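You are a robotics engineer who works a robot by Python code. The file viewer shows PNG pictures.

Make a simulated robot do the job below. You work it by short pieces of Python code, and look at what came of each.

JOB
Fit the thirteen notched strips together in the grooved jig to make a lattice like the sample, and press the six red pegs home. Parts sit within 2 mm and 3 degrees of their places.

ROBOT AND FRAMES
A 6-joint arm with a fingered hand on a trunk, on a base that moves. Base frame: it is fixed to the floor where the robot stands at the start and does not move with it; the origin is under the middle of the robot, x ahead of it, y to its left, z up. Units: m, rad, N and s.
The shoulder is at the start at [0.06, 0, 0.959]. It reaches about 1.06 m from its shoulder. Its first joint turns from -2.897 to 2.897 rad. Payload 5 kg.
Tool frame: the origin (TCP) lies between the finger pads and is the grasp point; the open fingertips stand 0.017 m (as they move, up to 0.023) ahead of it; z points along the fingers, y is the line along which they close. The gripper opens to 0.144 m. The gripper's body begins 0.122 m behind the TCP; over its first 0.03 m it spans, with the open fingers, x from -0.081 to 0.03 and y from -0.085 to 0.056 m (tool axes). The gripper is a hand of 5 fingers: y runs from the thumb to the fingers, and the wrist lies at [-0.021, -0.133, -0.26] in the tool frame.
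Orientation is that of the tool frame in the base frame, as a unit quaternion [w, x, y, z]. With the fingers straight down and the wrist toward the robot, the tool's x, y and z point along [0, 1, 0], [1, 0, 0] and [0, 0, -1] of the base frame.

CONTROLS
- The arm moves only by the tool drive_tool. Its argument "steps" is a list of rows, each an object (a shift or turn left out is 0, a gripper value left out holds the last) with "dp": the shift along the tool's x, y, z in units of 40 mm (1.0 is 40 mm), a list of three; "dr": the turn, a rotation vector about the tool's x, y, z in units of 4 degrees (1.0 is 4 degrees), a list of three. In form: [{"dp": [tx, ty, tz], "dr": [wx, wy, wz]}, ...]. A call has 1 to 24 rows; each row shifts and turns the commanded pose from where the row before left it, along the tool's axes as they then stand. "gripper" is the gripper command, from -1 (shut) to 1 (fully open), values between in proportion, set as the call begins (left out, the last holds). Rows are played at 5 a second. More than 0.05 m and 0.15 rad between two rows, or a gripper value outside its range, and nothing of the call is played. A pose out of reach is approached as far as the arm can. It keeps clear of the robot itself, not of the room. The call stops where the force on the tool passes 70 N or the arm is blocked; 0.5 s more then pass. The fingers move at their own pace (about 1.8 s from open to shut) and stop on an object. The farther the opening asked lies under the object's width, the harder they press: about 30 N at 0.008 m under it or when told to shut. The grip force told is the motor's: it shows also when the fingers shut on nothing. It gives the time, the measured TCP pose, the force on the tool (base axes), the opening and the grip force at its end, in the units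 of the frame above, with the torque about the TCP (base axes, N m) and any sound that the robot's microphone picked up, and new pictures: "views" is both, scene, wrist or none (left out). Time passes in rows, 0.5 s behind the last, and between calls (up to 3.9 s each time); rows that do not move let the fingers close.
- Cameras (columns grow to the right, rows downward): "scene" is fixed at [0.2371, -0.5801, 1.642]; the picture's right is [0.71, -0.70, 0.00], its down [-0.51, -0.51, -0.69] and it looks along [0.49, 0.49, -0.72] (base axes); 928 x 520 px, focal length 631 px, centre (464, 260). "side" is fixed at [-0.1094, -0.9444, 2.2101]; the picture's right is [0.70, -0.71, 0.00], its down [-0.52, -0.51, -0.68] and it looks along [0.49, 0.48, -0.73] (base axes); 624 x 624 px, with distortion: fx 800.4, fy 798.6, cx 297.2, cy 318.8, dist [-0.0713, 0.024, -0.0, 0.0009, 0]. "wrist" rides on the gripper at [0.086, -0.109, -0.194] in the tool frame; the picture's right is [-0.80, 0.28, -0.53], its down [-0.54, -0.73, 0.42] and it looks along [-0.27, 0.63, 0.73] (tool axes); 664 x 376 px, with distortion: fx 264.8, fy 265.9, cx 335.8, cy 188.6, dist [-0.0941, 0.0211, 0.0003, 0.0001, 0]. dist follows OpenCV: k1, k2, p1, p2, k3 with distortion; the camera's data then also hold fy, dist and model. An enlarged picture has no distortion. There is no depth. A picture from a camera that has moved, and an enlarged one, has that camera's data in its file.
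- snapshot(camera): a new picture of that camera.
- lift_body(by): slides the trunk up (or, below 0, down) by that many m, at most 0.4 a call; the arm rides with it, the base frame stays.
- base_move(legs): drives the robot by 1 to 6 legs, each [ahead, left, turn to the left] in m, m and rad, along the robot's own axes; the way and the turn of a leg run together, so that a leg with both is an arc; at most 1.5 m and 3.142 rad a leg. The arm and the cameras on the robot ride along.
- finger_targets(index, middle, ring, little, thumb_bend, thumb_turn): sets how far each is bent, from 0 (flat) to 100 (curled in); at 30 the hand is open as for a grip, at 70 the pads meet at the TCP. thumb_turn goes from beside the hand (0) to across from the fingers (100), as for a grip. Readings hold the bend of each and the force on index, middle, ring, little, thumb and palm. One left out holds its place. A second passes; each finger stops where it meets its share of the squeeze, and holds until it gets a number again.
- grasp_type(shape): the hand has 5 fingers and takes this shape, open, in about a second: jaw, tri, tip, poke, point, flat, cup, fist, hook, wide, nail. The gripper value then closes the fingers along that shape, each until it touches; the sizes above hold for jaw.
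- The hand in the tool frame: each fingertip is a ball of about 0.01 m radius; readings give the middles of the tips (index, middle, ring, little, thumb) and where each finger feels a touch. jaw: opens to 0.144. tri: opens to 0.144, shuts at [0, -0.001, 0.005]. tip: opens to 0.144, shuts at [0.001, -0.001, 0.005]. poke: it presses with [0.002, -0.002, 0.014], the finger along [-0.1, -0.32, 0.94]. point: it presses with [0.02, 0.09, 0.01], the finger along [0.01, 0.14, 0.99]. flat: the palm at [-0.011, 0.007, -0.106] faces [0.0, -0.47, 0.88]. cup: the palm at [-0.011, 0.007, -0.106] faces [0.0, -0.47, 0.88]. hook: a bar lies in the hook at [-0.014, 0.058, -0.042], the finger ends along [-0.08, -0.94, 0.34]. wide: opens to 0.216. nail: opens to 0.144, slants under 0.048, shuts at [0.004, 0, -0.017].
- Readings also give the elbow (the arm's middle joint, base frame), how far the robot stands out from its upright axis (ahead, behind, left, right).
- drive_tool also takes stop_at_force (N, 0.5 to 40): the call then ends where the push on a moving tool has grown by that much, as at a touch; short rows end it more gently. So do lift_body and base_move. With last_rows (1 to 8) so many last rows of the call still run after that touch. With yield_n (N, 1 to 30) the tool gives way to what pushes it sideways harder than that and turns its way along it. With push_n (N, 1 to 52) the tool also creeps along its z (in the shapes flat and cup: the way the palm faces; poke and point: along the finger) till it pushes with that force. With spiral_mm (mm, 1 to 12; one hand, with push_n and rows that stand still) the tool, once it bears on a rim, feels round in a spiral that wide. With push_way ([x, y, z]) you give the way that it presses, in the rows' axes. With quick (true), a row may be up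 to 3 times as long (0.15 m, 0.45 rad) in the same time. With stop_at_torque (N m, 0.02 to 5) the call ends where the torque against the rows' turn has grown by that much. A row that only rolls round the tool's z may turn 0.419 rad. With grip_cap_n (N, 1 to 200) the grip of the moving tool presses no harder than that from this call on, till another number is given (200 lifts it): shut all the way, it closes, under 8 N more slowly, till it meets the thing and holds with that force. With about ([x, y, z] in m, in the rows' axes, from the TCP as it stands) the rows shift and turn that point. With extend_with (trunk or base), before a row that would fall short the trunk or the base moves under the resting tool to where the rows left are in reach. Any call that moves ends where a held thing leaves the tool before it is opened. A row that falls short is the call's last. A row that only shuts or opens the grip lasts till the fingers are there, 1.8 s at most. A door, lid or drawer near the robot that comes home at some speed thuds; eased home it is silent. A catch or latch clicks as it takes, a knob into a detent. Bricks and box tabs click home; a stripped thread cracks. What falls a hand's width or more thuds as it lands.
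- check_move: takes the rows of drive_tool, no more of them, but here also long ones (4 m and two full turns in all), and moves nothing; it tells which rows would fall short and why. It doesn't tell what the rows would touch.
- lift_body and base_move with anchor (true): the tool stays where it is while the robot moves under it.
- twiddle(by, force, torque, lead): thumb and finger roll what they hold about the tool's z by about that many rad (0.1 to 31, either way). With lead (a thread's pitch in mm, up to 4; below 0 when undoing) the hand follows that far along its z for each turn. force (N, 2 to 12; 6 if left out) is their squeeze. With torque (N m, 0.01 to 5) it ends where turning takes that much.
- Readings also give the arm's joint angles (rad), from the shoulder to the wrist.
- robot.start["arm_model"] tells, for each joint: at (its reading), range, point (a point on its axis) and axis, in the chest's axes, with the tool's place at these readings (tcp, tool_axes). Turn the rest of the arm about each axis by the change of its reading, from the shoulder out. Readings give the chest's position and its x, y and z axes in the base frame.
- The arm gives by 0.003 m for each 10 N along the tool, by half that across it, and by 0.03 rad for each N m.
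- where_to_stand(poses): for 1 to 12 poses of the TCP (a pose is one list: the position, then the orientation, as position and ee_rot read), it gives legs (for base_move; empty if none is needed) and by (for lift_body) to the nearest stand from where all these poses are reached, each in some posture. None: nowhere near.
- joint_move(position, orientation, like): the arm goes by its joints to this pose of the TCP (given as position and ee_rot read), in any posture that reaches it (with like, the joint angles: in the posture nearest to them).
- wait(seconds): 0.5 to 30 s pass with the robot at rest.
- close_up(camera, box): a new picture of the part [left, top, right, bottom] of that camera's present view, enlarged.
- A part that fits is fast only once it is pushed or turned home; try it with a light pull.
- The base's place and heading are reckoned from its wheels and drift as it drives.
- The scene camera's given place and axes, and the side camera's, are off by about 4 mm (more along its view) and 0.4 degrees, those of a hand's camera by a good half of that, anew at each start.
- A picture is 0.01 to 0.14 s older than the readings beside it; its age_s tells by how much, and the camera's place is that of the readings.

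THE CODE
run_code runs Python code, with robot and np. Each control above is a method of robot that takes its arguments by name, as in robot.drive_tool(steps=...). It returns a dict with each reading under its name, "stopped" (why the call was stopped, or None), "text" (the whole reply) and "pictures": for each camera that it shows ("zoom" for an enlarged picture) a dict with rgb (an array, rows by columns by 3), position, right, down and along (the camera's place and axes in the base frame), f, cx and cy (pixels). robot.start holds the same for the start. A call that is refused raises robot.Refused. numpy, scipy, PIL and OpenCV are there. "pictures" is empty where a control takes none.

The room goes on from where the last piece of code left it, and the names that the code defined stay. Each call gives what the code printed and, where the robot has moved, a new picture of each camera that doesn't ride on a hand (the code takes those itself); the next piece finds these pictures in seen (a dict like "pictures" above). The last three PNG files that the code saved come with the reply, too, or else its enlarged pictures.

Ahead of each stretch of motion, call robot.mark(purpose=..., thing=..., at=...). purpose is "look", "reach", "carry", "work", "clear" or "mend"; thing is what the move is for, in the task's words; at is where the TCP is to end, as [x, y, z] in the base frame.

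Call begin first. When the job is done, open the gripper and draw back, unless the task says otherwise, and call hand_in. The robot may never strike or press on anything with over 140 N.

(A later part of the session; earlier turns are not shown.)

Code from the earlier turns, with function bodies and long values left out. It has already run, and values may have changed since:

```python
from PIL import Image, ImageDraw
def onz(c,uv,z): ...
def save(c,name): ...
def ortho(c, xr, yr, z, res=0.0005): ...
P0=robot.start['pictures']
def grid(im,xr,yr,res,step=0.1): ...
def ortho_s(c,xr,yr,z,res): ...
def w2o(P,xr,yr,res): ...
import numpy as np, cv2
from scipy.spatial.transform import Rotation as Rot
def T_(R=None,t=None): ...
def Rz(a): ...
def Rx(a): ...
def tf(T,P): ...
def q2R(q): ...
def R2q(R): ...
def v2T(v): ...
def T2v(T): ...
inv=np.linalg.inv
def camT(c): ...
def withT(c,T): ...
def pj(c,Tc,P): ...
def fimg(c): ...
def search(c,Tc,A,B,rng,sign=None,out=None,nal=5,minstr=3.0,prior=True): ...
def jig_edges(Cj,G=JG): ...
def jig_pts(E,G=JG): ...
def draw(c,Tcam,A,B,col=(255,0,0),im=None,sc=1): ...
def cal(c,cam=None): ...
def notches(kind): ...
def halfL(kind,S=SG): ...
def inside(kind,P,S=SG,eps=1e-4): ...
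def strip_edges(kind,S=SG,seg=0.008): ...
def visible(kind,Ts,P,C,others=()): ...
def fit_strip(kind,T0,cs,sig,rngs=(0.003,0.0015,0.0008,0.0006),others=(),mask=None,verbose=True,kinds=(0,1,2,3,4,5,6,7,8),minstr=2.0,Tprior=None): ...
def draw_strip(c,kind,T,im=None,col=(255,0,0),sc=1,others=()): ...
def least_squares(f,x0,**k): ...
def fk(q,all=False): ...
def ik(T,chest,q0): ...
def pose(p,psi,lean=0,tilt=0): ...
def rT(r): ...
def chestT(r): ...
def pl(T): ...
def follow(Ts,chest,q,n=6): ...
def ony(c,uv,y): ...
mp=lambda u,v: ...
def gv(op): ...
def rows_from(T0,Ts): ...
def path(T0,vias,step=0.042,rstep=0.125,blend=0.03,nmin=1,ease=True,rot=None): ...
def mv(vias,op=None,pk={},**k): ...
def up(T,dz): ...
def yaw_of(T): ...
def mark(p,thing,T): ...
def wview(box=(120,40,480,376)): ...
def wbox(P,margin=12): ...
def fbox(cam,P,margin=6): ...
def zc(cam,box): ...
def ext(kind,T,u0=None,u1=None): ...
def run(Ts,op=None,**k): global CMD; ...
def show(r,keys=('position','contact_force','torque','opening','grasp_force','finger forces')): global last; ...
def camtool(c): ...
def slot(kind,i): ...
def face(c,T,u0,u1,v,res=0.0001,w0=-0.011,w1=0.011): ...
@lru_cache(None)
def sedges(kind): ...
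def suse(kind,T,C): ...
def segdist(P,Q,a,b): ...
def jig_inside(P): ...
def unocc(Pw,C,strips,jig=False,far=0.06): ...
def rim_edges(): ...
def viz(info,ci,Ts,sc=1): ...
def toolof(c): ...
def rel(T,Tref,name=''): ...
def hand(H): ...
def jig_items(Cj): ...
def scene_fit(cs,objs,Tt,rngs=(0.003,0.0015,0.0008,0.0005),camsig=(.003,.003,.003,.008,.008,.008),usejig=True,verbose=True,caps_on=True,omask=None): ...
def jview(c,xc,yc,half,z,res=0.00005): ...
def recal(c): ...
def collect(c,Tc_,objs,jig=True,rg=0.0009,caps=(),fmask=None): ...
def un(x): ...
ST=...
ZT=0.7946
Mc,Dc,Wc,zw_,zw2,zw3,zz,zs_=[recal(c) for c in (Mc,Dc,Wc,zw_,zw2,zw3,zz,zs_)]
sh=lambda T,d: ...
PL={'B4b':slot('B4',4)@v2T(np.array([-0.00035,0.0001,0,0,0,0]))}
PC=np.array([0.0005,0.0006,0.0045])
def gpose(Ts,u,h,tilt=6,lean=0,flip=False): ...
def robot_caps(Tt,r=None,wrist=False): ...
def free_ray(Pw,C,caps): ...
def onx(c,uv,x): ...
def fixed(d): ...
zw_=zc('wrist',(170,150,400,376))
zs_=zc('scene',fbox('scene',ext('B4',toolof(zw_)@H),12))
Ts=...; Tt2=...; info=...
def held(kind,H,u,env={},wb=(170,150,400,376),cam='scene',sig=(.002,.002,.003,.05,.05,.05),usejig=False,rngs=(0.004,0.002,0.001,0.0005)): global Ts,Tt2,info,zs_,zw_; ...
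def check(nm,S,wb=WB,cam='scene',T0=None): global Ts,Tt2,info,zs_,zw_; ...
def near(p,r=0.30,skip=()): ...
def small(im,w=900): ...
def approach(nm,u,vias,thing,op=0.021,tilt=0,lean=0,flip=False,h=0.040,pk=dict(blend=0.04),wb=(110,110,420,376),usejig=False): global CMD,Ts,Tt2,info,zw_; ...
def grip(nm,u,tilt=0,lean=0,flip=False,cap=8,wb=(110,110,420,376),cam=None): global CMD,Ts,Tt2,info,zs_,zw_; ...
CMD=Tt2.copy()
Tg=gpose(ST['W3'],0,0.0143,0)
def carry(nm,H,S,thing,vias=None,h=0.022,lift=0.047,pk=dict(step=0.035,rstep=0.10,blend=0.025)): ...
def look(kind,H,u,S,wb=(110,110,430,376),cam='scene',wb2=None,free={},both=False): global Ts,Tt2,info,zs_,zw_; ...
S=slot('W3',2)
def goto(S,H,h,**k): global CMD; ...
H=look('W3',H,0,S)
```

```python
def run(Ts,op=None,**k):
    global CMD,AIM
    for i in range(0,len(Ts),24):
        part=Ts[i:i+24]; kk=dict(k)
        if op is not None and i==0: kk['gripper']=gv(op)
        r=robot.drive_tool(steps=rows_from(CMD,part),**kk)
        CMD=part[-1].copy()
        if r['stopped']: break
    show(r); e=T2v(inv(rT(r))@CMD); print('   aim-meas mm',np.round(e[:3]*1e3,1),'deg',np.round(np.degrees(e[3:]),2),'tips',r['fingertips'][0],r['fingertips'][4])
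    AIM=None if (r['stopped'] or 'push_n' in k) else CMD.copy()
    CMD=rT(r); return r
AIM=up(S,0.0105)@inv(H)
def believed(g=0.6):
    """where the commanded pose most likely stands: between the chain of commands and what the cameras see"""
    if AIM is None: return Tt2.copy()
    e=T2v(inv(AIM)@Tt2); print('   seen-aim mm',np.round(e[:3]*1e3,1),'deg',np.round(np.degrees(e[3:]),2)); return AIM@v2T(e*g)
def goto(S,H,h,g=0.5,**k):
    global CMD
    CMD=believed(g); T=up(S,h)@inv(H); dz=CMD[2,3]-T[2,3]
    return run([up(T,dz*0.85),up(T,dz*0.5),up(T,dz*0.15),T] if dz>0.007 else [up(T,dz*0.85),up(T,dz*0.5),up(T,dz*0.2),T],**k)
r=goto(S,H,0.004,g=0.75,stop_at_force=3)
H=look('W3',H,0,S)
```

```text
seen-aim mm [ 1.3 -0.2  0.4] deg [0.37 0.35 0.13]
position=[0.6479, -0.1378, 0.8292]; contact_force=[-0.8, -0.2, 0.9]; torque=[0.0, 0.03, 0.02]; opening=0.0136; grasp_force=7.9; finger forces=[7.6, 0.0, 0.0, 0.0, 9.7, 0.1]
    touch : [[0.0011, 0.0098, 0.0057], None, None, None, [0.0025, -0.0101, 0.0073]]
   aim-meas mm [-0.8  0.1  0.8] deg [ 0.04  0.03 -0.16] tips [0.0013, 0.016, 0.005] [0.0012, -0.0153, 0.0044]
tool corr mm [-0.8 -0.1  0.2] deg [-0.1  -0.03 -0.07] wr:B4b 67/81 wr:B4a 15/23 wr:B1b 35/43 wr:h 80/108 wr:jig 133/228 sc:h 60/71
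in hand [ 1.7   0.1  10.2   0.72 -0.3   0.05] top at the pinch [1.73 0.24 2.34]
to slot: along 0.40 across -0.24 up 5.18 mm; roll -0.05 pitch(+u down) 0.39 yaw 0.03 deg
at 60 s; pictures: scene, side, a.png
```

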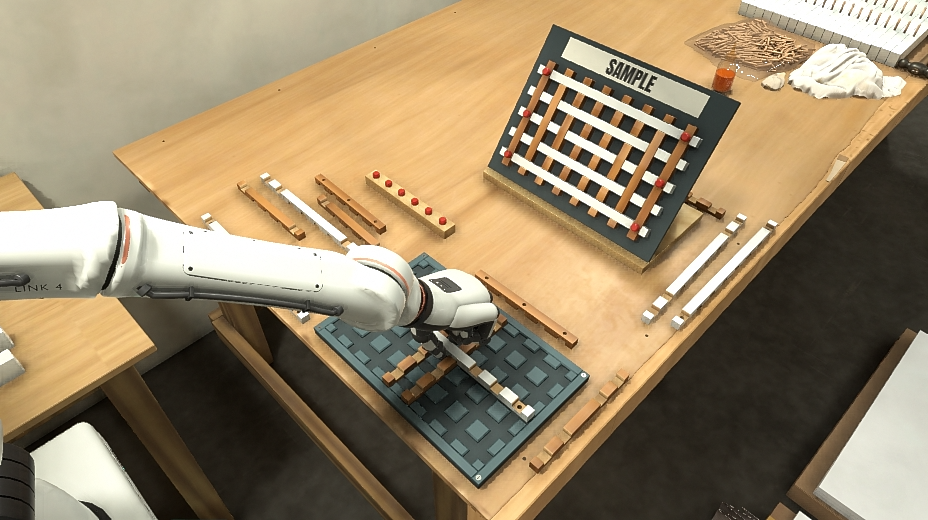

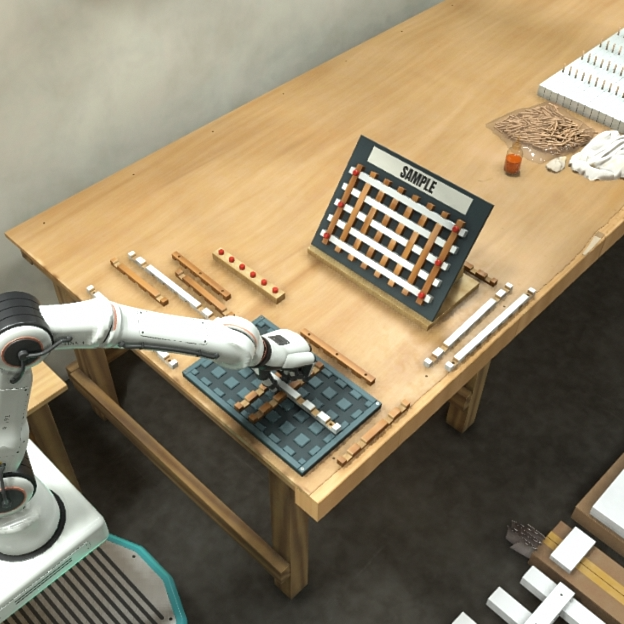

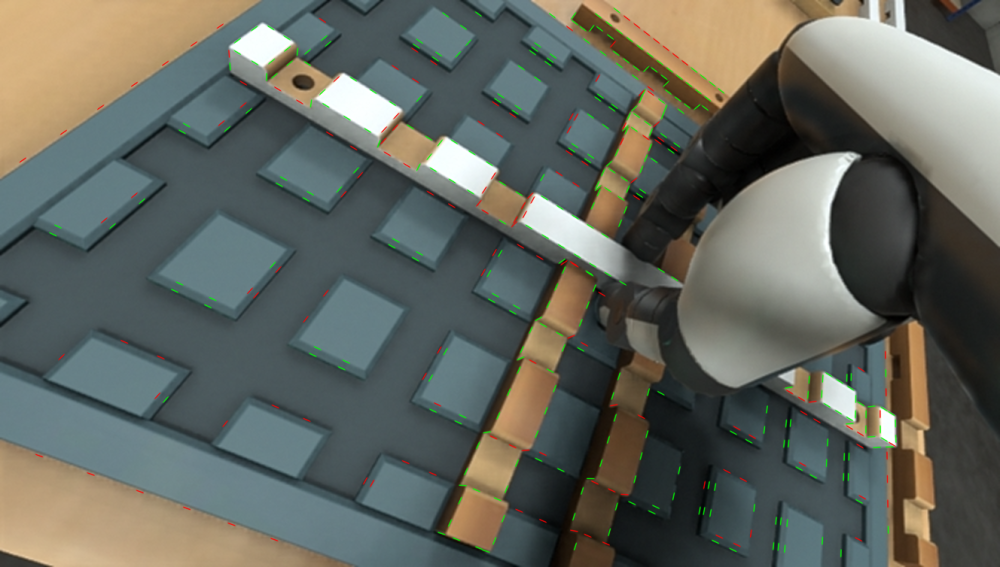

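```python
def check(nm,S,wb=(110,110,430,376),cam='scene',T0=None,both=False):
    global zw_,zs_,Tt2,Ts,info
    kind=nm[:2]; zw_=zc('wrist',wb); cs=[zw_]
    for cm in ([cam] if isinstance(cam,str) else cam or []): zs_=zc(cm,fbox(cm,ext(kind,S),8)); cs.append(zs_)
    objs={**fixed({n:T for n,T in PL.items() if n!=nm}),**fixed({n:T for n,T in ST.items() if n=='B1b'}),'h':(kind,S if T0 is None else T0,[.001,.001,.004,.03,.03,.01],False)}
    Tt2,Ts,info=scene_fit(cs,objs,toolof(zw_),camsig=(.002,.002,.002,.004,.004,.004),rngs=(0.004,0.002,0.001,0.0005))
    v=rel(Ts['h'],S,nm+' to slot:'); PL[nm]=S@v2T(np.array([v[0],v[1],0,0,0,v[5]]))
    save(small(viz(info,0,Ts,2),1000),'a.png')
    if cam and both: save(viz(info,len(cs)-1,Ts),'b.png')
    return v
def release(nm,S,thing,**k):
    global CMD
    CMD=Tt2.copy(); mark('clear',thing,up(CMD,0.04)); r=run([CMD,CMD],op=0.020); v=check(nm,S,**k); CMD=Tt2.copy(); return v
v=release('W3',S,'white middle strip',both=True)
```

```text
position=[0.6477, -0.1375, 0.8291]; contact_force=[0.0, 0.2, 2.2]; torque=[0.02, 0.01, -0.02]; opening=0.02; grasp_force=0.0; finger forces=[0.4, 0.1, 0.0, 0.0, 2.3, 0.0]
    mean force : [0.2, -0.17, 2.3]
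    touch : [None, None, None, None, [0.0053, -0.0232, 0.0174]]
   aim-meas mm [-0.8  0.5 -0.6] deg [ 0.05  0.08 -0.17] tips [0.0008, 0.0197, 0.0056] [-0.0001, -0.0195, 0.0036]
tool corr mm [-0.8 -0.1  0.3] deg [-0.11  0.   -0.09] wr:B4b 65/81 wr:B4a 15/24 wr:B1b 33/42 wr:h 69/100 wr:jig 133/222 sc:h 57/67
W3 to slot: along 0.32 across 0.03 up -0.05 mm; roll -0.79 pitch(+u down) 0.09 yaw -0.12 deg
at 61 s; pictures: scene, side, a.png, b.png
```

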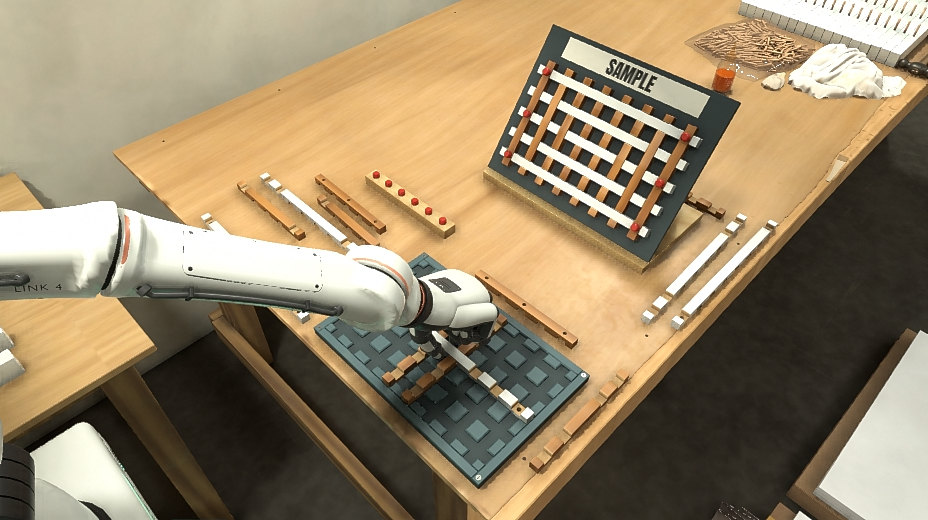

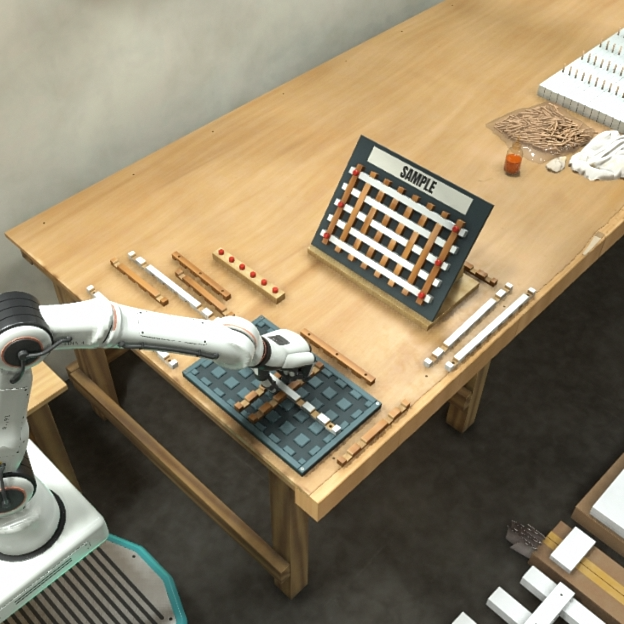

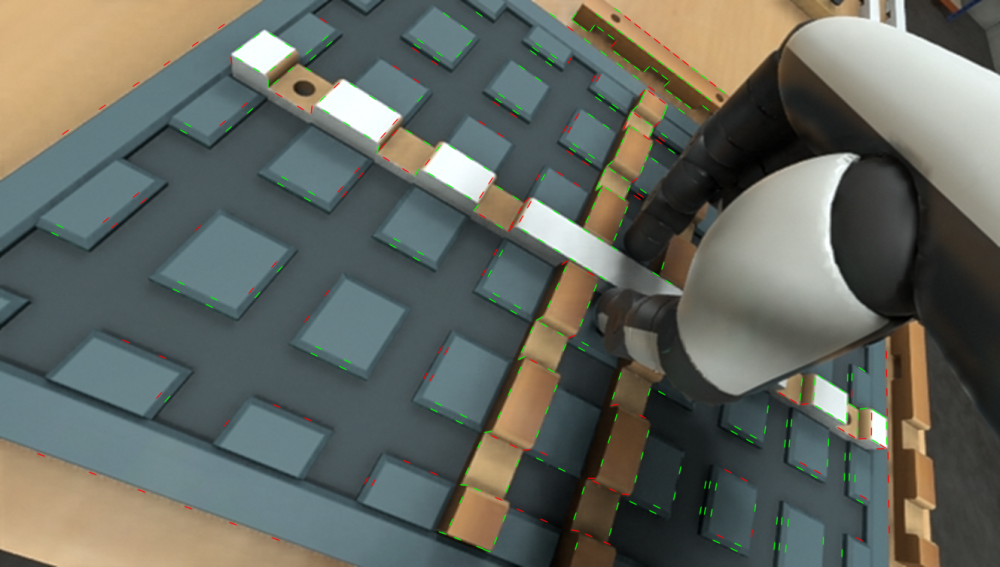

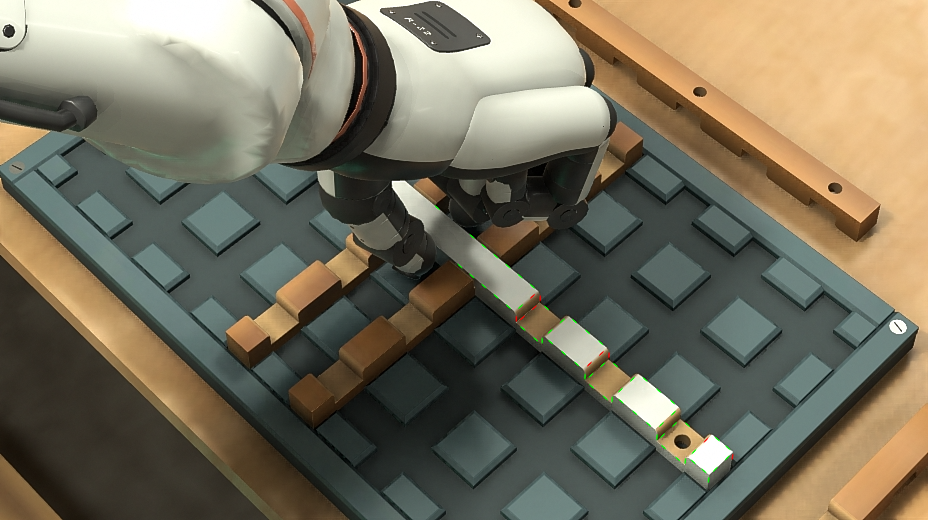

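```python
ST['B3a']=ST['B3a']@T_(Rz(np.pi))
def gpose(Ts,u,h,tilt=0,lean=0,flip=False,dyaw=-0.7):
    p=tf(Ts,[u,0,0]); T=pose([0,0,0],yaw_of(Ts)-90+dyaw+(180 if flip else 0),lean,tilt); T[:3,3]=np.array([p[0],p[1],ZT+h])-T[:3,:3]@PC; return T
PC=np.array([0.0007,0.0001,0.0046])
Tg=gpose(ST['B3a'],-0.023,0.0143)
approach('B3a',-0.023,[up(CMD,0.035),sh(up(Tg,0.05),[0,0.02,0])],'brown strip with one notch below',usejig=True)
H=grip('B3a',-0.023,cam='scene')
```

```text
position=[0.6854, -0.3629, 0.8391]; contact_force=[0.8, -0.7, 0.1]; torque=[0.02, 0.01, 0.02]; opening=0.0221; grasp_force=0.0; finger forces=[0.0, 0.0, 0.1, 0.1, 0.1, 0.0]
   aim-meas mm [-0.1 -0.8 -0.1] deg [-0.   -0.34  0.15] tips [0.0008, 0.0205, 0.0062] [0.0003, -0.022, 0.0039]
tool corr mm [ 0.8 -0.9 -0.5] deg [-0.   -0.01  0.05] wr:B1b 20/22 wr:B3a 46/68 wr:W3 18/24 wr:jig 44/76
pinch in strip frame [-22.5  -0.6  32.3]
STOP: stopped in row 7: the force on the tool changed by as much as was asked; the commanded pos; position=[0.6842, -0.3622, 0.813]; contact_force=[0.5, -2.6, -0.1]; torque=[0.05, -0.01, -0.01]; opening=0.0211; grasp_force=0.1; finger forces=[0.0, 0.1, 0.1, 0.0, 2.4, 0.0]
    touch : [None, None, None, None, [0.0004, -0.0343, 0.0009]]
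   aim-meas mm [ 1.1 -0.1  3.3] deg [-0.11  0.34  0.03] tips [0.0008, 0.0205, 0.0062] [-0.0001, -0.0197, 0.0043]
pinch height 13.8
position=[0.685, -0.3605, 0.8118]; contact_force=[0.7, 1.3, 3.9]; torque=[0.11, -0.03, 0.05]; opening=0.0129; grasp_force=7.9; finger forces=[7.1, 0.0, 0.0, 0.0, 11.3, 0.1]
    mean force : [-0.34, 1.39, 4.24]
    touch : [[0.0013, 0.0082, 0.0045], None, None, None, [0.0022, -0.0137, 0.0088]]
   aim-meas mm [-0.8  1.7 -1.2] deg [-0.   -0.11  0.11] tips [0.0008, 0.0147, 0.0048] [-0.0005, -0.0168, 0.0035]
tool corr mm [ 0.3 -0.6  0.1] deg [ 0.05 -0.04  0.12] wr:B1b 16/23 wr:h 51/68 sc:h 27/31
moved along 0.71 across 3.20 up 0.23 mm; roll -1.05 pitch(+u down) -0.09 yaw 0.79 deg
in hand [24.8  -0.8  10.7  -1.28  0.33 -1.37] top at the pinch [ 1.75 -0.41  2.89]
at 69 s; pictures: scene, side, a.png
```

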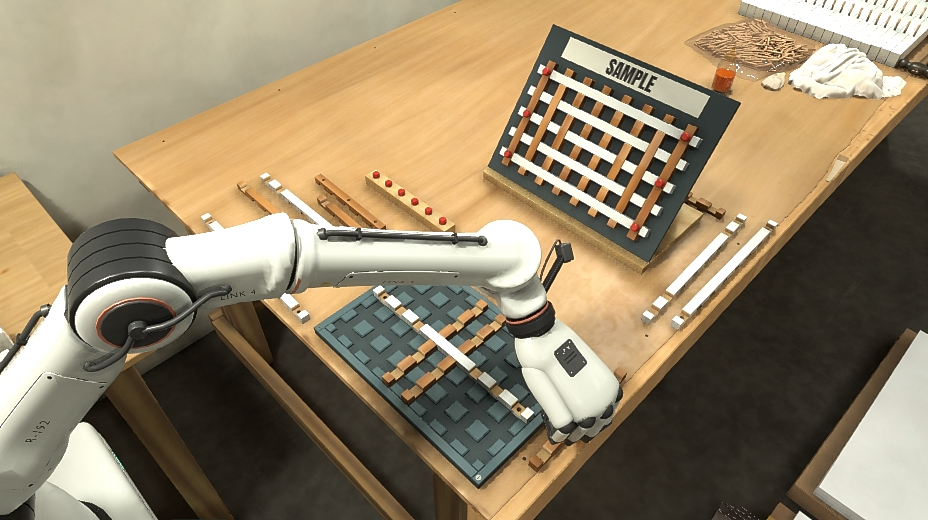

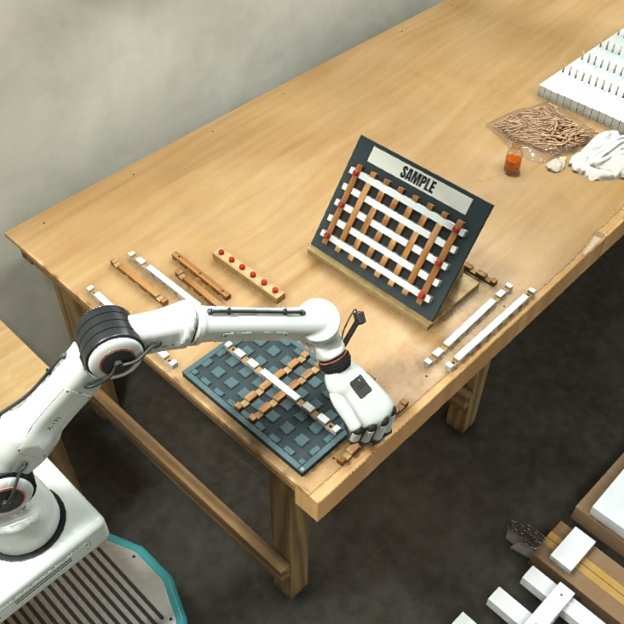

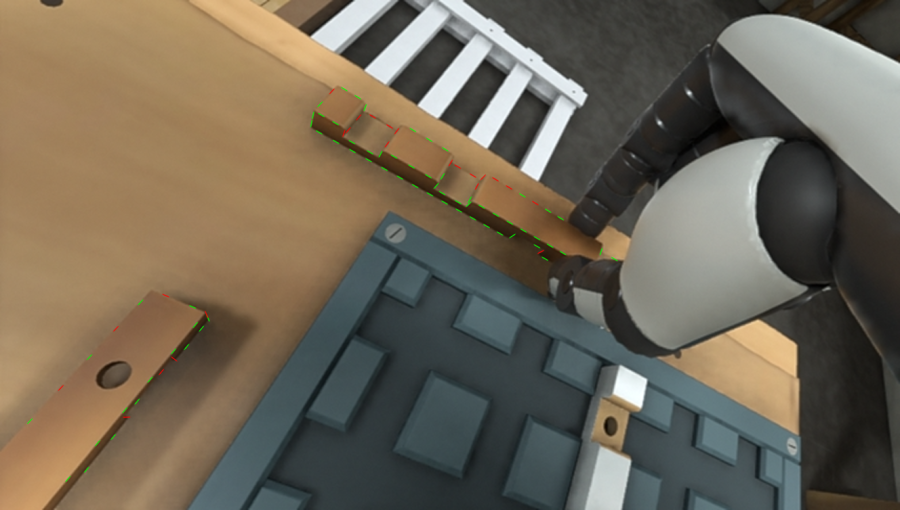

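```python
def settle(H,u,pitch=0.0,yaw=-0.2,roll=0.8):
    """the in-hand pose that I expect once the strip hangs free"""
    p=tf(H,[u,0,0.006]); R=Rot.from_rotvec([roll,pitch,yaw],degrees=True).as_matrix()@Rx(np.pi); return T_(R,p-R@np.array([u,0,0.006]))
H=settle(H,-0.023,pitch=-1.0); S=slot('B3',2); r=carry('B3a',H,S,'brown strip with one notch below')
H=look('B3',H,-0.023,S)
```

```text
position=[0.6216, -0.2058, 0.8446]; contact_force=[1.2, 0.9, -1.1]; torque=[0.01, 0.02, 0.02]; opening=0.013; grasp_force=8.2; finger forces=[7.2, 0.0, 0.1, 0.1, 7.1, 0.1]
    touch : [[0.001, 0.0081, 0.0048], None, None, None, [-0.0006, -0.0079, 0.0042]]
   aim-meas mm [ 1.9 -2.4 -2.4] deg [ 0.23  0.31 -0.23] tips [0.0008, 0.0147, 0.0048] [-0.0005, -0.0168, 0.0035]
tool corr mm [ 1.8 -1.  -1.2] deg [ 0.07  0.14 -0.11] wr:B4b 55/71 wr:B4a 66/78 wr:W3 40/67 wr:B1b 43/56 wr:h 61/68 wr:jig 57/150 sc:h 46/48
in hand [24.8  -0.8  10.7  -0.53 -1.37 -0.59] top at the pinch [ 2.03 -0.6   2.23]
to slot: along -1.61 across -0.66 up 19.87 mm; roll -1.36 pitch(+u down) 0.63 yaw -0.02 deg
at 71 s; pictures: scene, side, a.png
```

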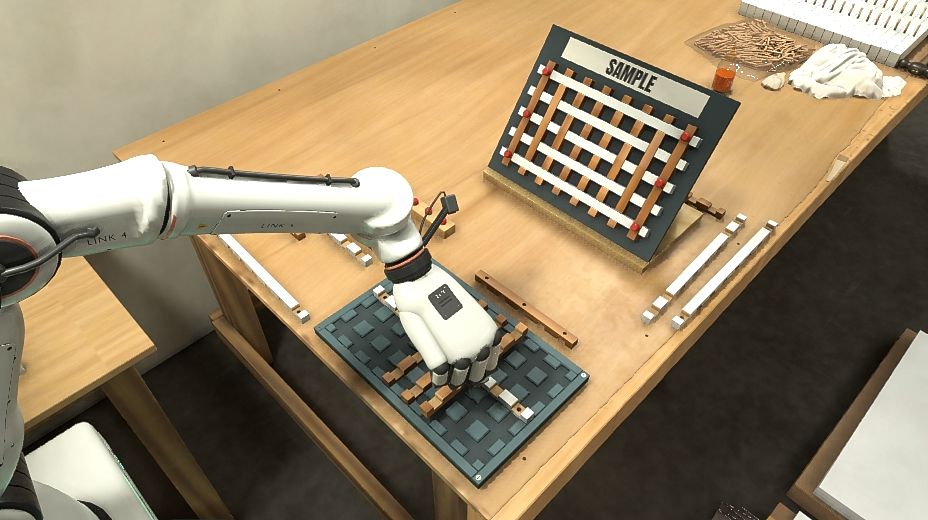

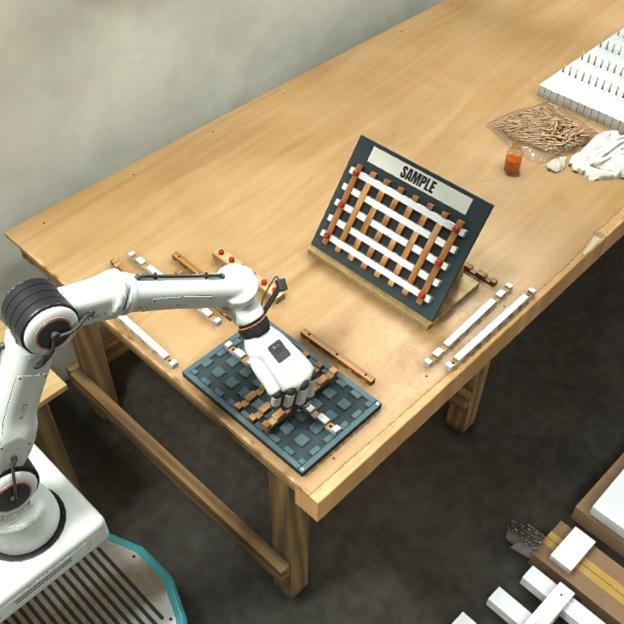

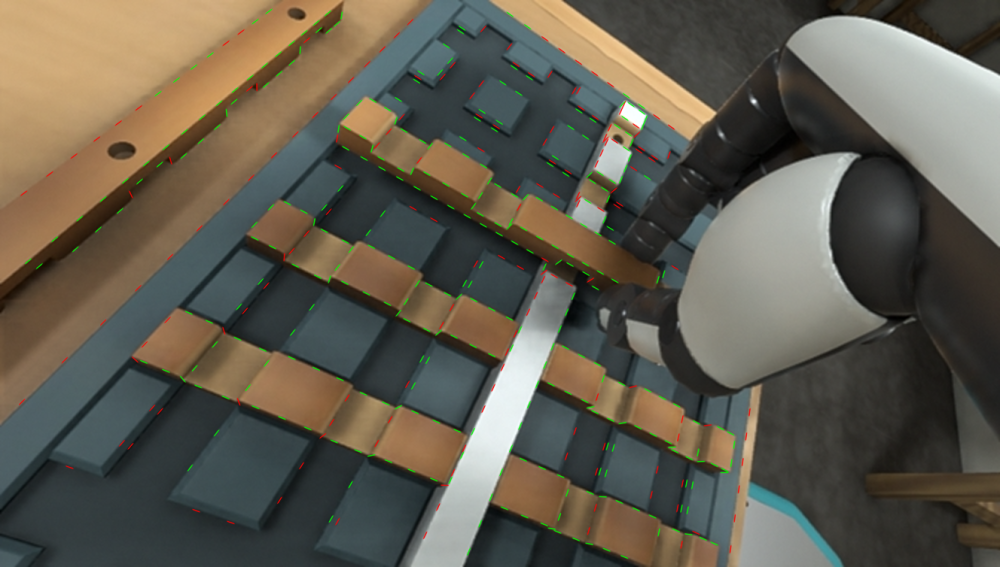

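```python
def seat(nm,H,u,S,thing,**k):
    """lower in two steps; let go only if it is well entered"""
    r=goto(S,H,0.0105,g=0.6,stop_at_force=3); H=look(nm[:2],H,u,S,**k); v=T2v(inv(S)@Ts['h']); L=halfL(nm[:2])
    if r['stopped'] or abs(v[0])>0.002 or abs(v[1])+abs(v[5])*L>0.003: print('halt: check'); return H,False
    r=goto(S,H,0.004,g=0.75,stop_at_force=3); H=look(nm[:2],H,u,S,**k); v=T2v(inv(S)@Ts['h'])
    if v[2]+abs(v[4])*L*0.5>0.0072 or abs(v[0])>0.0011 or abs(v[1])+abs(v[5])*L>0.0018: print('halt: check'); return H,False
    k.pop('wb2',None); release(nm,S,thing,**k); return H,True
H,ok=seat('B3a',H,-0.023,S,'brown strip with one notch below')
```

```text
seen-aim mm [-1.8  0.7  2.5] deg [-0.04 -0.25  0.4 ]
position=[0.6241, -0.2041, 0.8344]; contact_force=[-0.2, 0.9, 0.0]; torque=[0.0, -0.01, 0.02]; opening=0.013; grasp_force=8.0; finger forces=[7.2, 0.1, 0.0, 0.0, 7.1, 0.0]
    touch : [[0.0013, 0.0086, 0.0051], None, None, None, [-0.0001, -0.0077, 0.0041]]
   aim-meas mm [-0.9 -0.4 -0.4] deg [ 0.07 -0.    0.16] tips [0.0008, 0.0147, 0.0048] [-0.0005, -0.0168, 0.0035]
tool corr mm [-0.8 -1.   0.2] deg [0.18 0.07 0.03] wr:B4b 54/70 wr:B4a 59/74 wr:W3 42/66 wr:B1b 38/51 wr:h 55/66 wr:jig 63/160 sc:h 43/47
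in hand [24.7  -0.9  10.5  -0.6  -1.43 -0.62] top at the pinch [ 1.93 -0.75  2.02]
to slot: along 0.16 across 0.57 up 9.27 mm; roll 0.08 pitch(+u down) -0.03 yaw 0.19 deg
   seen-aim mm [ 0.2 -0.3  1.5] deg [ 0.15  0.08 -0.15]
STOP: stopped in row 4: the force on the tool changed by as much as was asked; the commanded pos; position=[0.6243, -0.2035, 0.8292]; contact_force=[0.3, 0.4, 0.2]; torque=[-0.04, 0.02, 0.02]; opening=0.0132; grasp_force=8.0; finger forces=[8.1, 0.1, 0.0, 0.0, 7.5, 0.0]
    touch : [[0.0018, 0.0083, 0.0064], None, None, None, [-0.0003, -0.0078, 0.0034]]
   aim-meas mm [-1.   0.3  1.1] deg [ 0.14 -0.06  0.19] tips [0.0008, 0.0147, 0.0048] [-0.0005, -0.0168, 0.0035]
tool corr mm [-0.1 -0.8  0.2] deg [ 0.26  0.24 -0.08] wr:B4b 55/69 wr:B4a 51/73 wr:W3 23/66 wr:B1b 37/48 wr:h 47/52 wr:jig 48/157 sc:h 35/37
in hand [24.9  -0.8  10.5  -0.68 -1.67 -0.45] top at the pinch [ 2.09 -0.74  1.95]
to slot: along 0.17 across 0.17 up 5.63 mm; roll 0.13 pitch(+u down) 0.03 yaw 0.06 deg
position=[0.6242, -0.2035, 0.8292]; contact_force=[0.0, 0.2, 0.8]; torque=[0.0, 0.01, -0.01]; opening=0.0188; grasp_force=0.0; finger forces=[0.4, 0.0, 0.0, 0.0, 0.1, 0.1]
    mean force : [0.05, 0.37, 0.48]
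    touch : [[0.0054, 0.0216, 0.018], None, None, None, None]
   aim-meas mm [-0.8  0.2 -0.5] deg [ 0.35  0.15 -0.04] tips [0.0001, 0.0196, 0.0045] [-0.0009, -0.0203, 0.0046]
tool corr mm [ 0.  -0.8  0.1] deg [ 0.19  0.17 -0.06] wr:B4b 52/68 wr:B4a 57/72 wr:W3 38/70 wr:B1b 35/49 wr:h 39/49 wr:jig 43/153 sc:h 32/34
B3a to slot: along -0.34 across 0.16 up 0.23 mm; roll -0.48 pitch(+u down) -0.03 yaw -0.07 deg
at 75 s; pictures: scene, side, a.png
```

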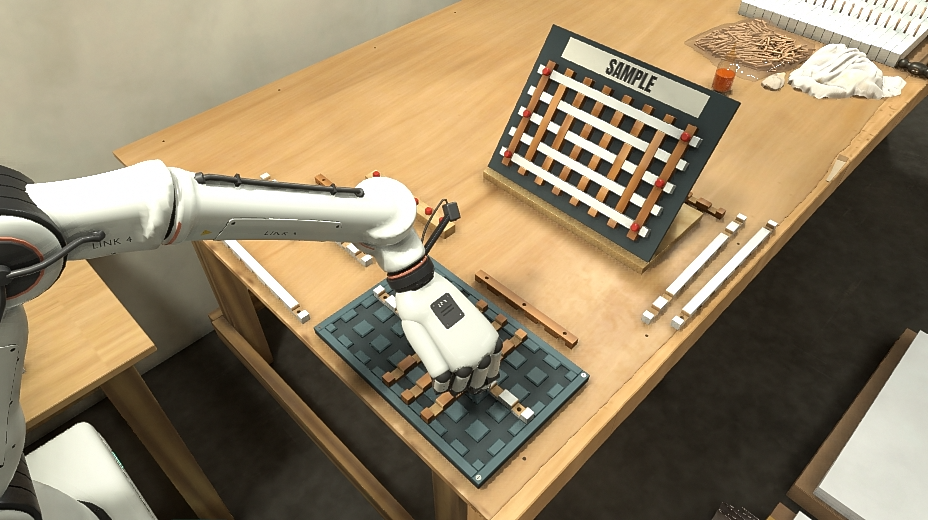

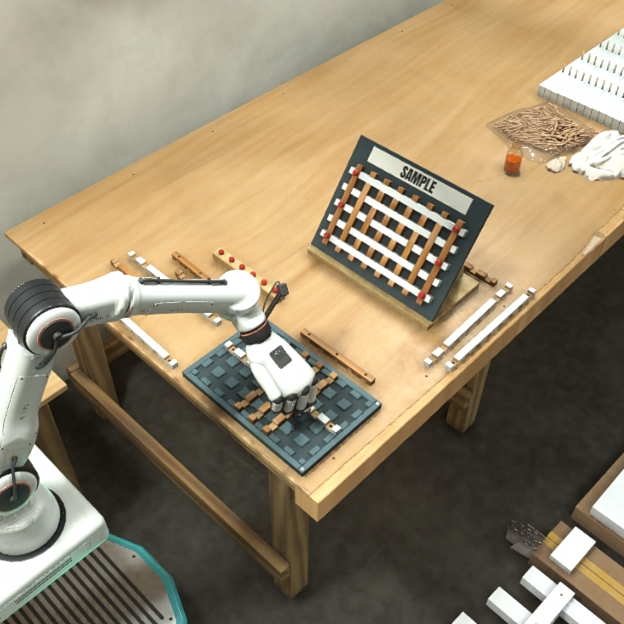

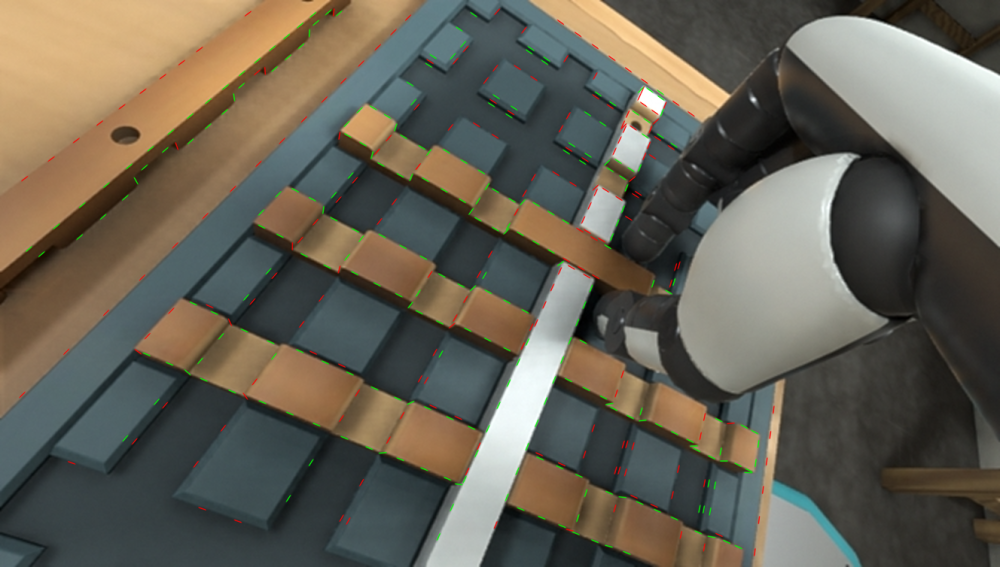

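```python
w=robot.snapshot(camera='wrist')['pictures']['wrist']; w['cam']='wrist'
xr=(-0.5,1.0);yr=(-1.1,0.4); res=0.0022
ims=[]
for c in (w,P0['wrist']):
    im=ortho_s(cal(c,'wrist'),xr,yr,0.0,res); im=(255*(im/255.)**0.6).astype(np.uint8); im=grid(im,xr,yr,res,0.2)
    for b in ((0,0),(0.235,-0.37)): cv2.circle(im,tuple(int(v) for v in w2o(b,xr,yr,res)),int(0.319/res),(255,0,0),1)
    ims.append(im)
save(np.hstack(ims),'a.png')
z=zc('side',(250,520,350,620)); im=ortho(z,(0.45,0.75),(-0.4,-0.1),0.0,0.0006); save(grid((255*(im/255.)**0.6).astype(np.uint8),(0.45,0.75),(-0.4,-0.1),0.0006,0.05),'b.png')
```

```text
at 75 s; pictures: a.png, b.png
```

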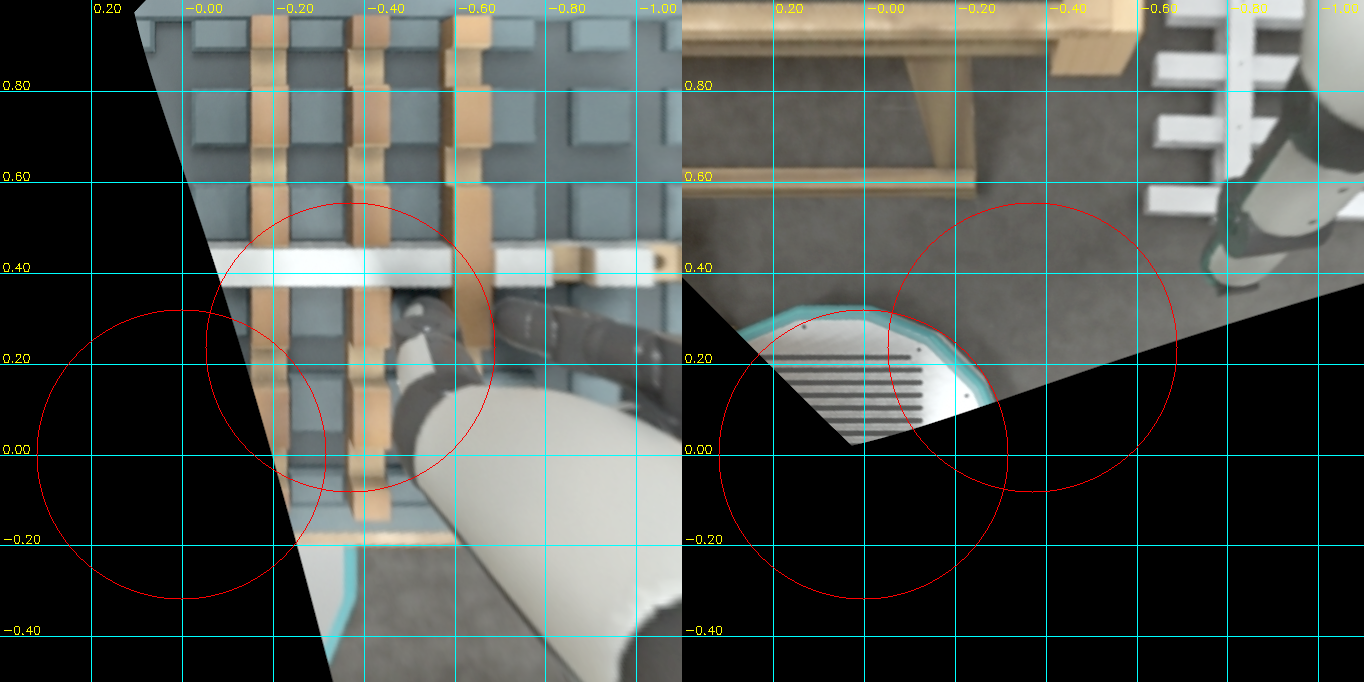

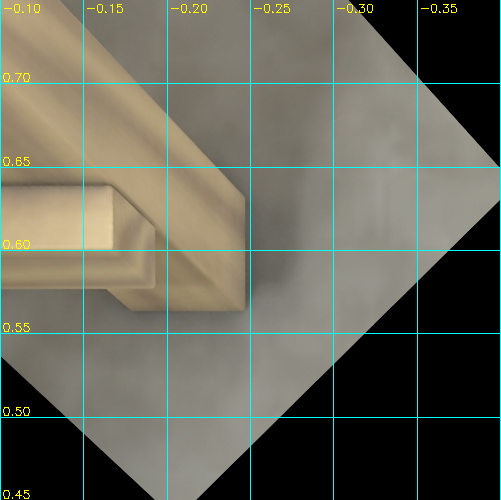

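```python
BB=T_(None,[0.215,-0.43,0.9585])
def at(p,local,psi,lean=0,tilt=0):
    T=pose([0,0,0],psi,lean,tilt); T[:3,3]=np.array(p)-T[:3,:3]@np.array(local); return T
IT=np.array([0.02,0.117,-0.008])
q=np.array(last['joint angles'])
(q1,e),=follow([pose([0.66,-0.05,0.92],0)],chestT(last),q); print(q1,e)
seq=[('hover',at([1.271,-0.2755,0.85],IT,20,0,-12)),('touch',at([1.271,-0.2755,0.818],IT,20,0,-12)),('corner',at([1.2,-0.294,0.818],IT,20,0,-12)),('mid',at([1.02,-0.294,0.818],IT,28,0,-10)),('end',at([0.83,-0.292,0.818],IT,50,0,-6)),
('pickB3',pose([0.91,-0.29,0.814],90)),('col5',pose([0.626,-0.071,0.83],90)),('pickW2b',pose([1.066,-0.32,0.814],92,-28)),('row1',pose([0.604,-0.18,0.83],0,-28)),('W2a',pose([0.688,0.288,0.814],0)),('row3',pose([0.692,-0.137,0.83],0)),('B2b',pose([0.726,0.19,0.814],0)),('col6',pose([0.626,-0.027,0.83],90)),('B2a',pose([0.64,0.345,0.814],0)),('col1',pose([0.626,-0.247,0.83],90)),('W1b',pose([1.092,-0.365,0.814],90,-28)),('row4',pose([0.736,-0.18,0.83],0,-28)),('W1a',pose([0.532,0.26,0.814],0)),('row0',pose([0.56,-0.137,0.83],0))]
for (n,T),(q_,e) in zip(seq,follow([T for n,T in seq],BB,q1,n=8)): print('%-8s'%n,q_,round(e,4),tf(T,[-0.021,-0.133,-0.26]))
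mp=lambda u,v:(1750+2*u,2*v)
print('base corners',onz(Mc,mp(513,769),ZT+0.02),onz(Mc,mp(693,612),ZT+0.02),onz(Mc,mp(513,793),ZT))
```

```text
[ 0.1525  0.1092  0.      1.8666  0.0243  0.617  -0.4375] 1.9816021257656574e-13
hover    [-0.0186  1.0319  0.      0.7855  0.3241  0.6383 -0.8098] 0.0 [ 1.006  -0.4156  1.0445]
touch    [-0.0187  1.0606  0.      0.8128  0.3865  0.5813 -0.849 ] 0.0 [ 1.006  -0.4156  1.0125]
corner   [ 0.0074  0.8033  0.      1.2712  0.741   0.4163 -1.158 ] 0.0 [ 0.935  -0.4341  1.0125]
mid      [ 0.0729  0.4124  0.      1.8882  1.2086  0.4781 -1.8353] 0.0 [ 0.7832 -0.4663  1.0228]
end      [ 0.239   0.1751  0.      2.1664  0.864   0.8832 -2.1635] 0.0 [ 0.6847 -0.529   1.0425]
pickB3   [-0.0096  0.7234  0.      1.2481  0.2584  1.4822 -2.2425] 0.0 [ 0.931 -0.423  1.074]
col5     [-0.544   0.1262  0.      2.0872  0.6188  0.8802 -1.8459] 0.0 [ 0.647 -0.204  1.09 ]
pickW2b  [ 0.0393  0.8647  0.      1.0588  0.5381  1.156  -2.5348] 0.0 [ 0.9672 -0.4565  1.0534]
row1     [-1.0645  0.0801  0.      2.2025  2.6094 -1.3236 -1.3478] 0.0 [ 0.471  -0.0765  1.0694]
W2a      [-1.1952  1.0448  0.      0.7072  2.8623 -1.3879 -1.3559] 0.0131 [0.555 0.267 1.074]
row3     [-0.763   0.0166  0.      2.2169  2.4619 -0.6775 -1.5512] 0.0 [ 0.559 -0.158  1.09 ]
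B2b      [-1.0826  0.7909  0.      1.1336  2.7779 -1.1716 -1.4214] 0.0 [0.593 0.169 1.074]
col6     [-0.626   0.1871  0.      2.0101  0.6187  0.8344 -1.7494] 0.0 [ 0.647 -0.16   1.09 ]
B2a      [-1.2716  1.3165  0.      0.2054 -1.1225  1.6583  0.8101] 0.0205 [0.507 0.324 1.074]
col1     [-0.1315 -0.0279  0.      2.2664  0.4877  1.1503 -2.2416] 0.0 [ 0.647 -0.38   1.09 ]
W1b      [ 0.0959  0.9595  0.      0.8925  0.4817  1.2331 -2.5138] 0.0 [ 0.9885 -0.498   1.0534]
row4     [-0.8224  0.2718  0.      1.9547 -1.2926  1.178   0.9213] 0.0 [ 0.603  -0.0765  1.0694]
W1a      [-1.3877  0.7985  0.      1.1203 -1.092   1.4024  1.2452] 0.0 [0.399 0.239 1.074]
row0     [-1.0607 -0.2117  0.      2.4479 -1.0986  0.8859  1.4319] 0.0 [ 0.427 -0.158  1.09 ]
base corners [ 1.0249 -0.2541  0.8146] [ 1.2276 -0.2567  0.8146] [ 1.0268 -0.2577  0.7946]
at 75 s; pictures: none, as the robot has not moved
```

```python
mark('clear','brown strip with one notch below',[0.66,0.0,0.90])
r=mv([up(CMD,0.04),pose([0.68,0.0,0.90],0)],pk=dict(blend=0.04))
zs_=zc('scene',(330,250,600,490)); save(zs_,'a.png')
mark('reach','far strips by the sample',[0.895,-0.43,0.90])
r=robot.base_move(legs=[[0.215,-0.43,0.0]]); show(r); print(r['text'])
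print({k:{a:b for a,b in v.items() if a!='rgb'} for k,v in r['pictures'].items()})
zw_=zc('wrist',(0,0,664,376)); Image.fromarray(zw_['rgb']).resize((1100,623),Image.LANCZOS).save('b.png')
```

```text
position=[0.6827, 0.001, 0.8976]; contact_force=[0.9, -0.1, 0.1]; torque=[-0.01, 0.06, -0.01]; opening=0.02; grasp_force=0.1; finger forces=[0.0, 0.0, 0.1, 0.0, 0.0, 0.0]
   aim-meas mm [-1.  -2.7 -2.4] deg [-0.16  0.81 -0.24] tips [0.001, 0.0211, 0.0066] [-0.0003, -0.0212, 0.0043]
position=[0.8967, -0.4261, 0.8972]; contact_force=[0.3, 0.6, -0.3]; torque=[0.0, 0.02, 0.05]; opening=0.02; grasp_force=0.2; finger forces=[0.0, 0.1, 0.0, 0.0, 0.1, 0.0]
clock: 82.0
position: [0.8967, -0.4261, 0.8972]
ee_rot: [0.003, 0.708, 0.706, -0.006]
contact_force: [0.3, 0.6, -0.3]
torque: [0.0, 0.02, 0.05]
opening: 0.02
grasp_force: 0.2
shape: tip
bend: [64.0, 93.0, 95.0, 96.0, 65.0, 100.0]
finger forces: [0.0, 0.1, 0.0, 0.0, 0.1, 0.0]
fingertips: [[0.001, 0.0211, 0.0066], [-0.0132, -0.0049, -0.0665], [-0.0346, -0.0101, -0.0784], [-0.051, -0.0111, -0.0879], [-0.0003, -0.0212, 0.0043]]
joint angles: [0.037, 0.178, 0.0, 1.836, -0.12, 0.562, -0.195]
elbow: [0.3752, -0.4301, 1.2999]
trunk travel left (down, up): [-0.368, 0.222]
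robot x, y, heading: [0.2155, -0.4243, 0.0]
stands out: [0.742, 0.319, 0.319, 0.319]
chest position: [0.2148, -0.4274, 0.9584]
chest axes: [[1.0, 0.0029, -0.0009], [-0.0029, 1.0, -0.0006], [0.0009, 0.0006, 1.0]]
{'scene': {'position': array([ 0.2371, -0.5801,  1.642 ]), 'right': array([ 0.7094, -0.7048,  0.    ]), 'down': array([-0.508 , -0.5114, -0.6932]), 'along': array([ 0.4885,  0.4917, -0.7208]), 'f': 630.9, 'cx': 464.0, 'cy': 260.0, 'age_s': 0.077}}
at 82 s; pictures: scene, side, a.png, b.png
```

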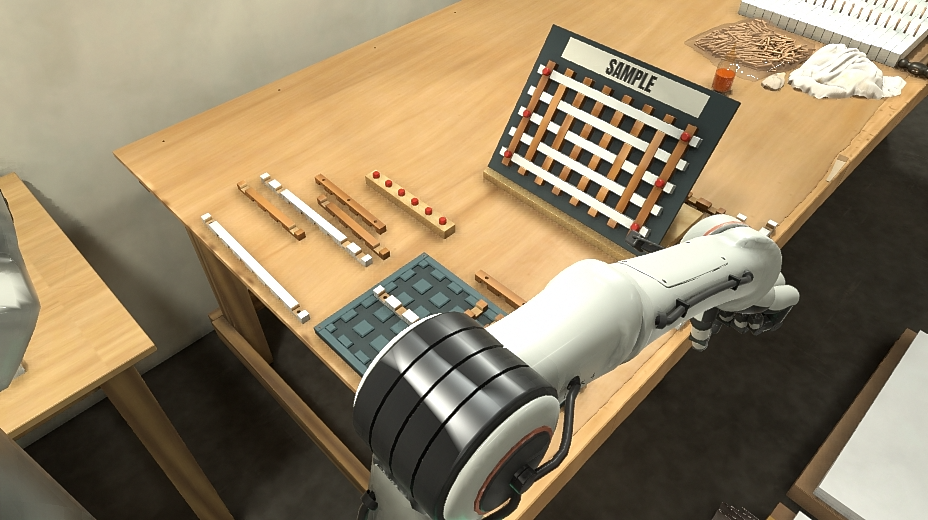

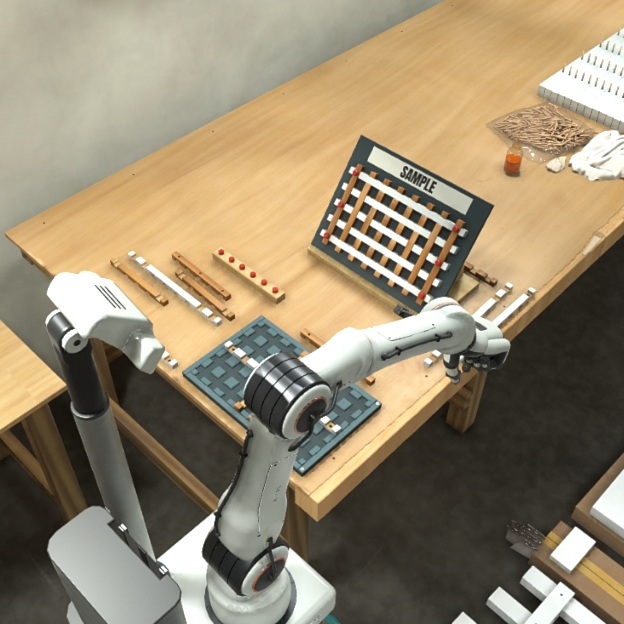

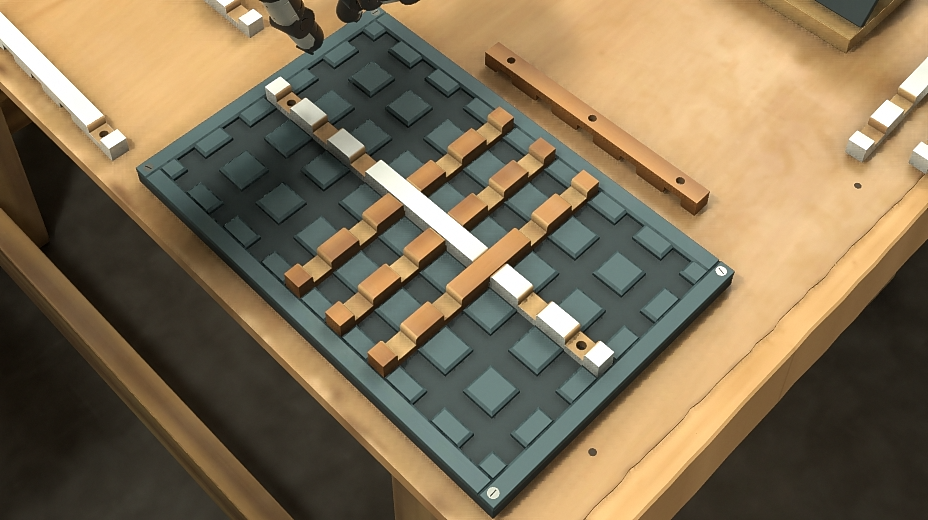

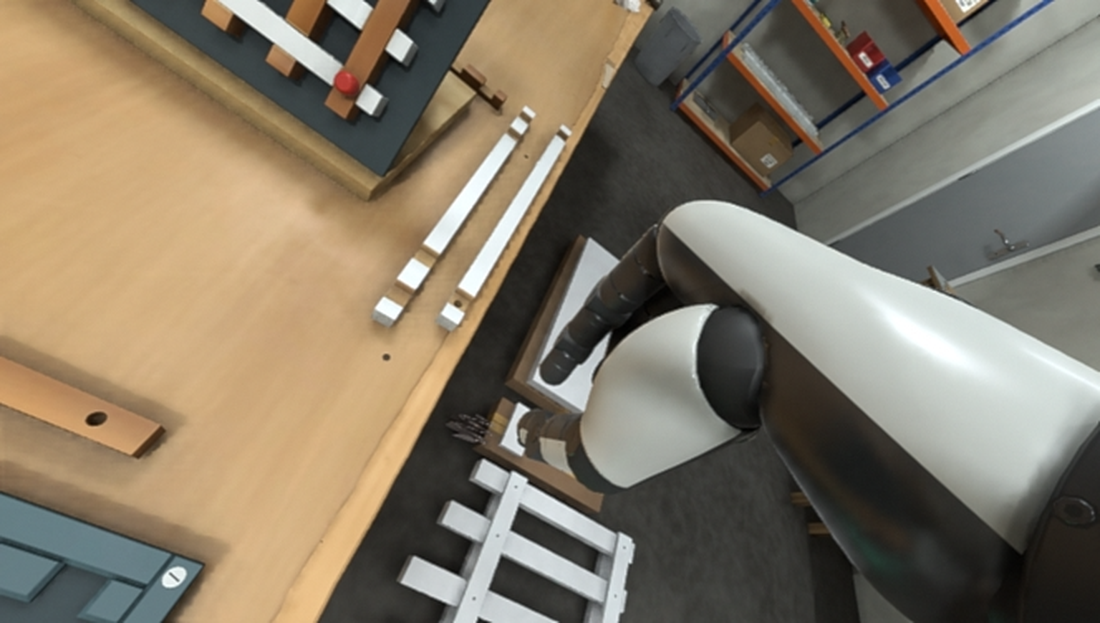

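```python
za=zc('wrist',(190,30,370,220)); zb=zc('wrist',(0,200,200,376))
Tt=toolof(za)
Tt2,Ts,info=scene_fit([za,zb],fixed({n:ST[n] for n in('W2b','W1b','B1b','B3b')}),Tt,camsig=(.008,.008,.001,.002,.002,.015),rngs=(0.008,0.005,0.003,0.0015,0.001),omask=lambda c,n,P:(P[:,1]<-0.235)|(n!='B3b'))
save(np.vstack([viz(info,0,Ts),viz(info,1,Ts)]),'a.png')
D=Tt2@inv(Tt); print(T2v(D),Tt2[:3,3]-Tt[:3,3])
```

```text
tool corr mm [-6.   3.5 -0.5] deg [0.05 0.09 0.08] wr:W2b 154/173 wr:W1b 83/166 wr:B3b 18/28 wr:B1b 20/30 wr:jig 2/10
[ 0.0033 -0.0034  0.0019  0.0015  0.0008 -0.0013] [ 0.0035 -0.006   0.0005]
at 82 s; pictures: a.png
```

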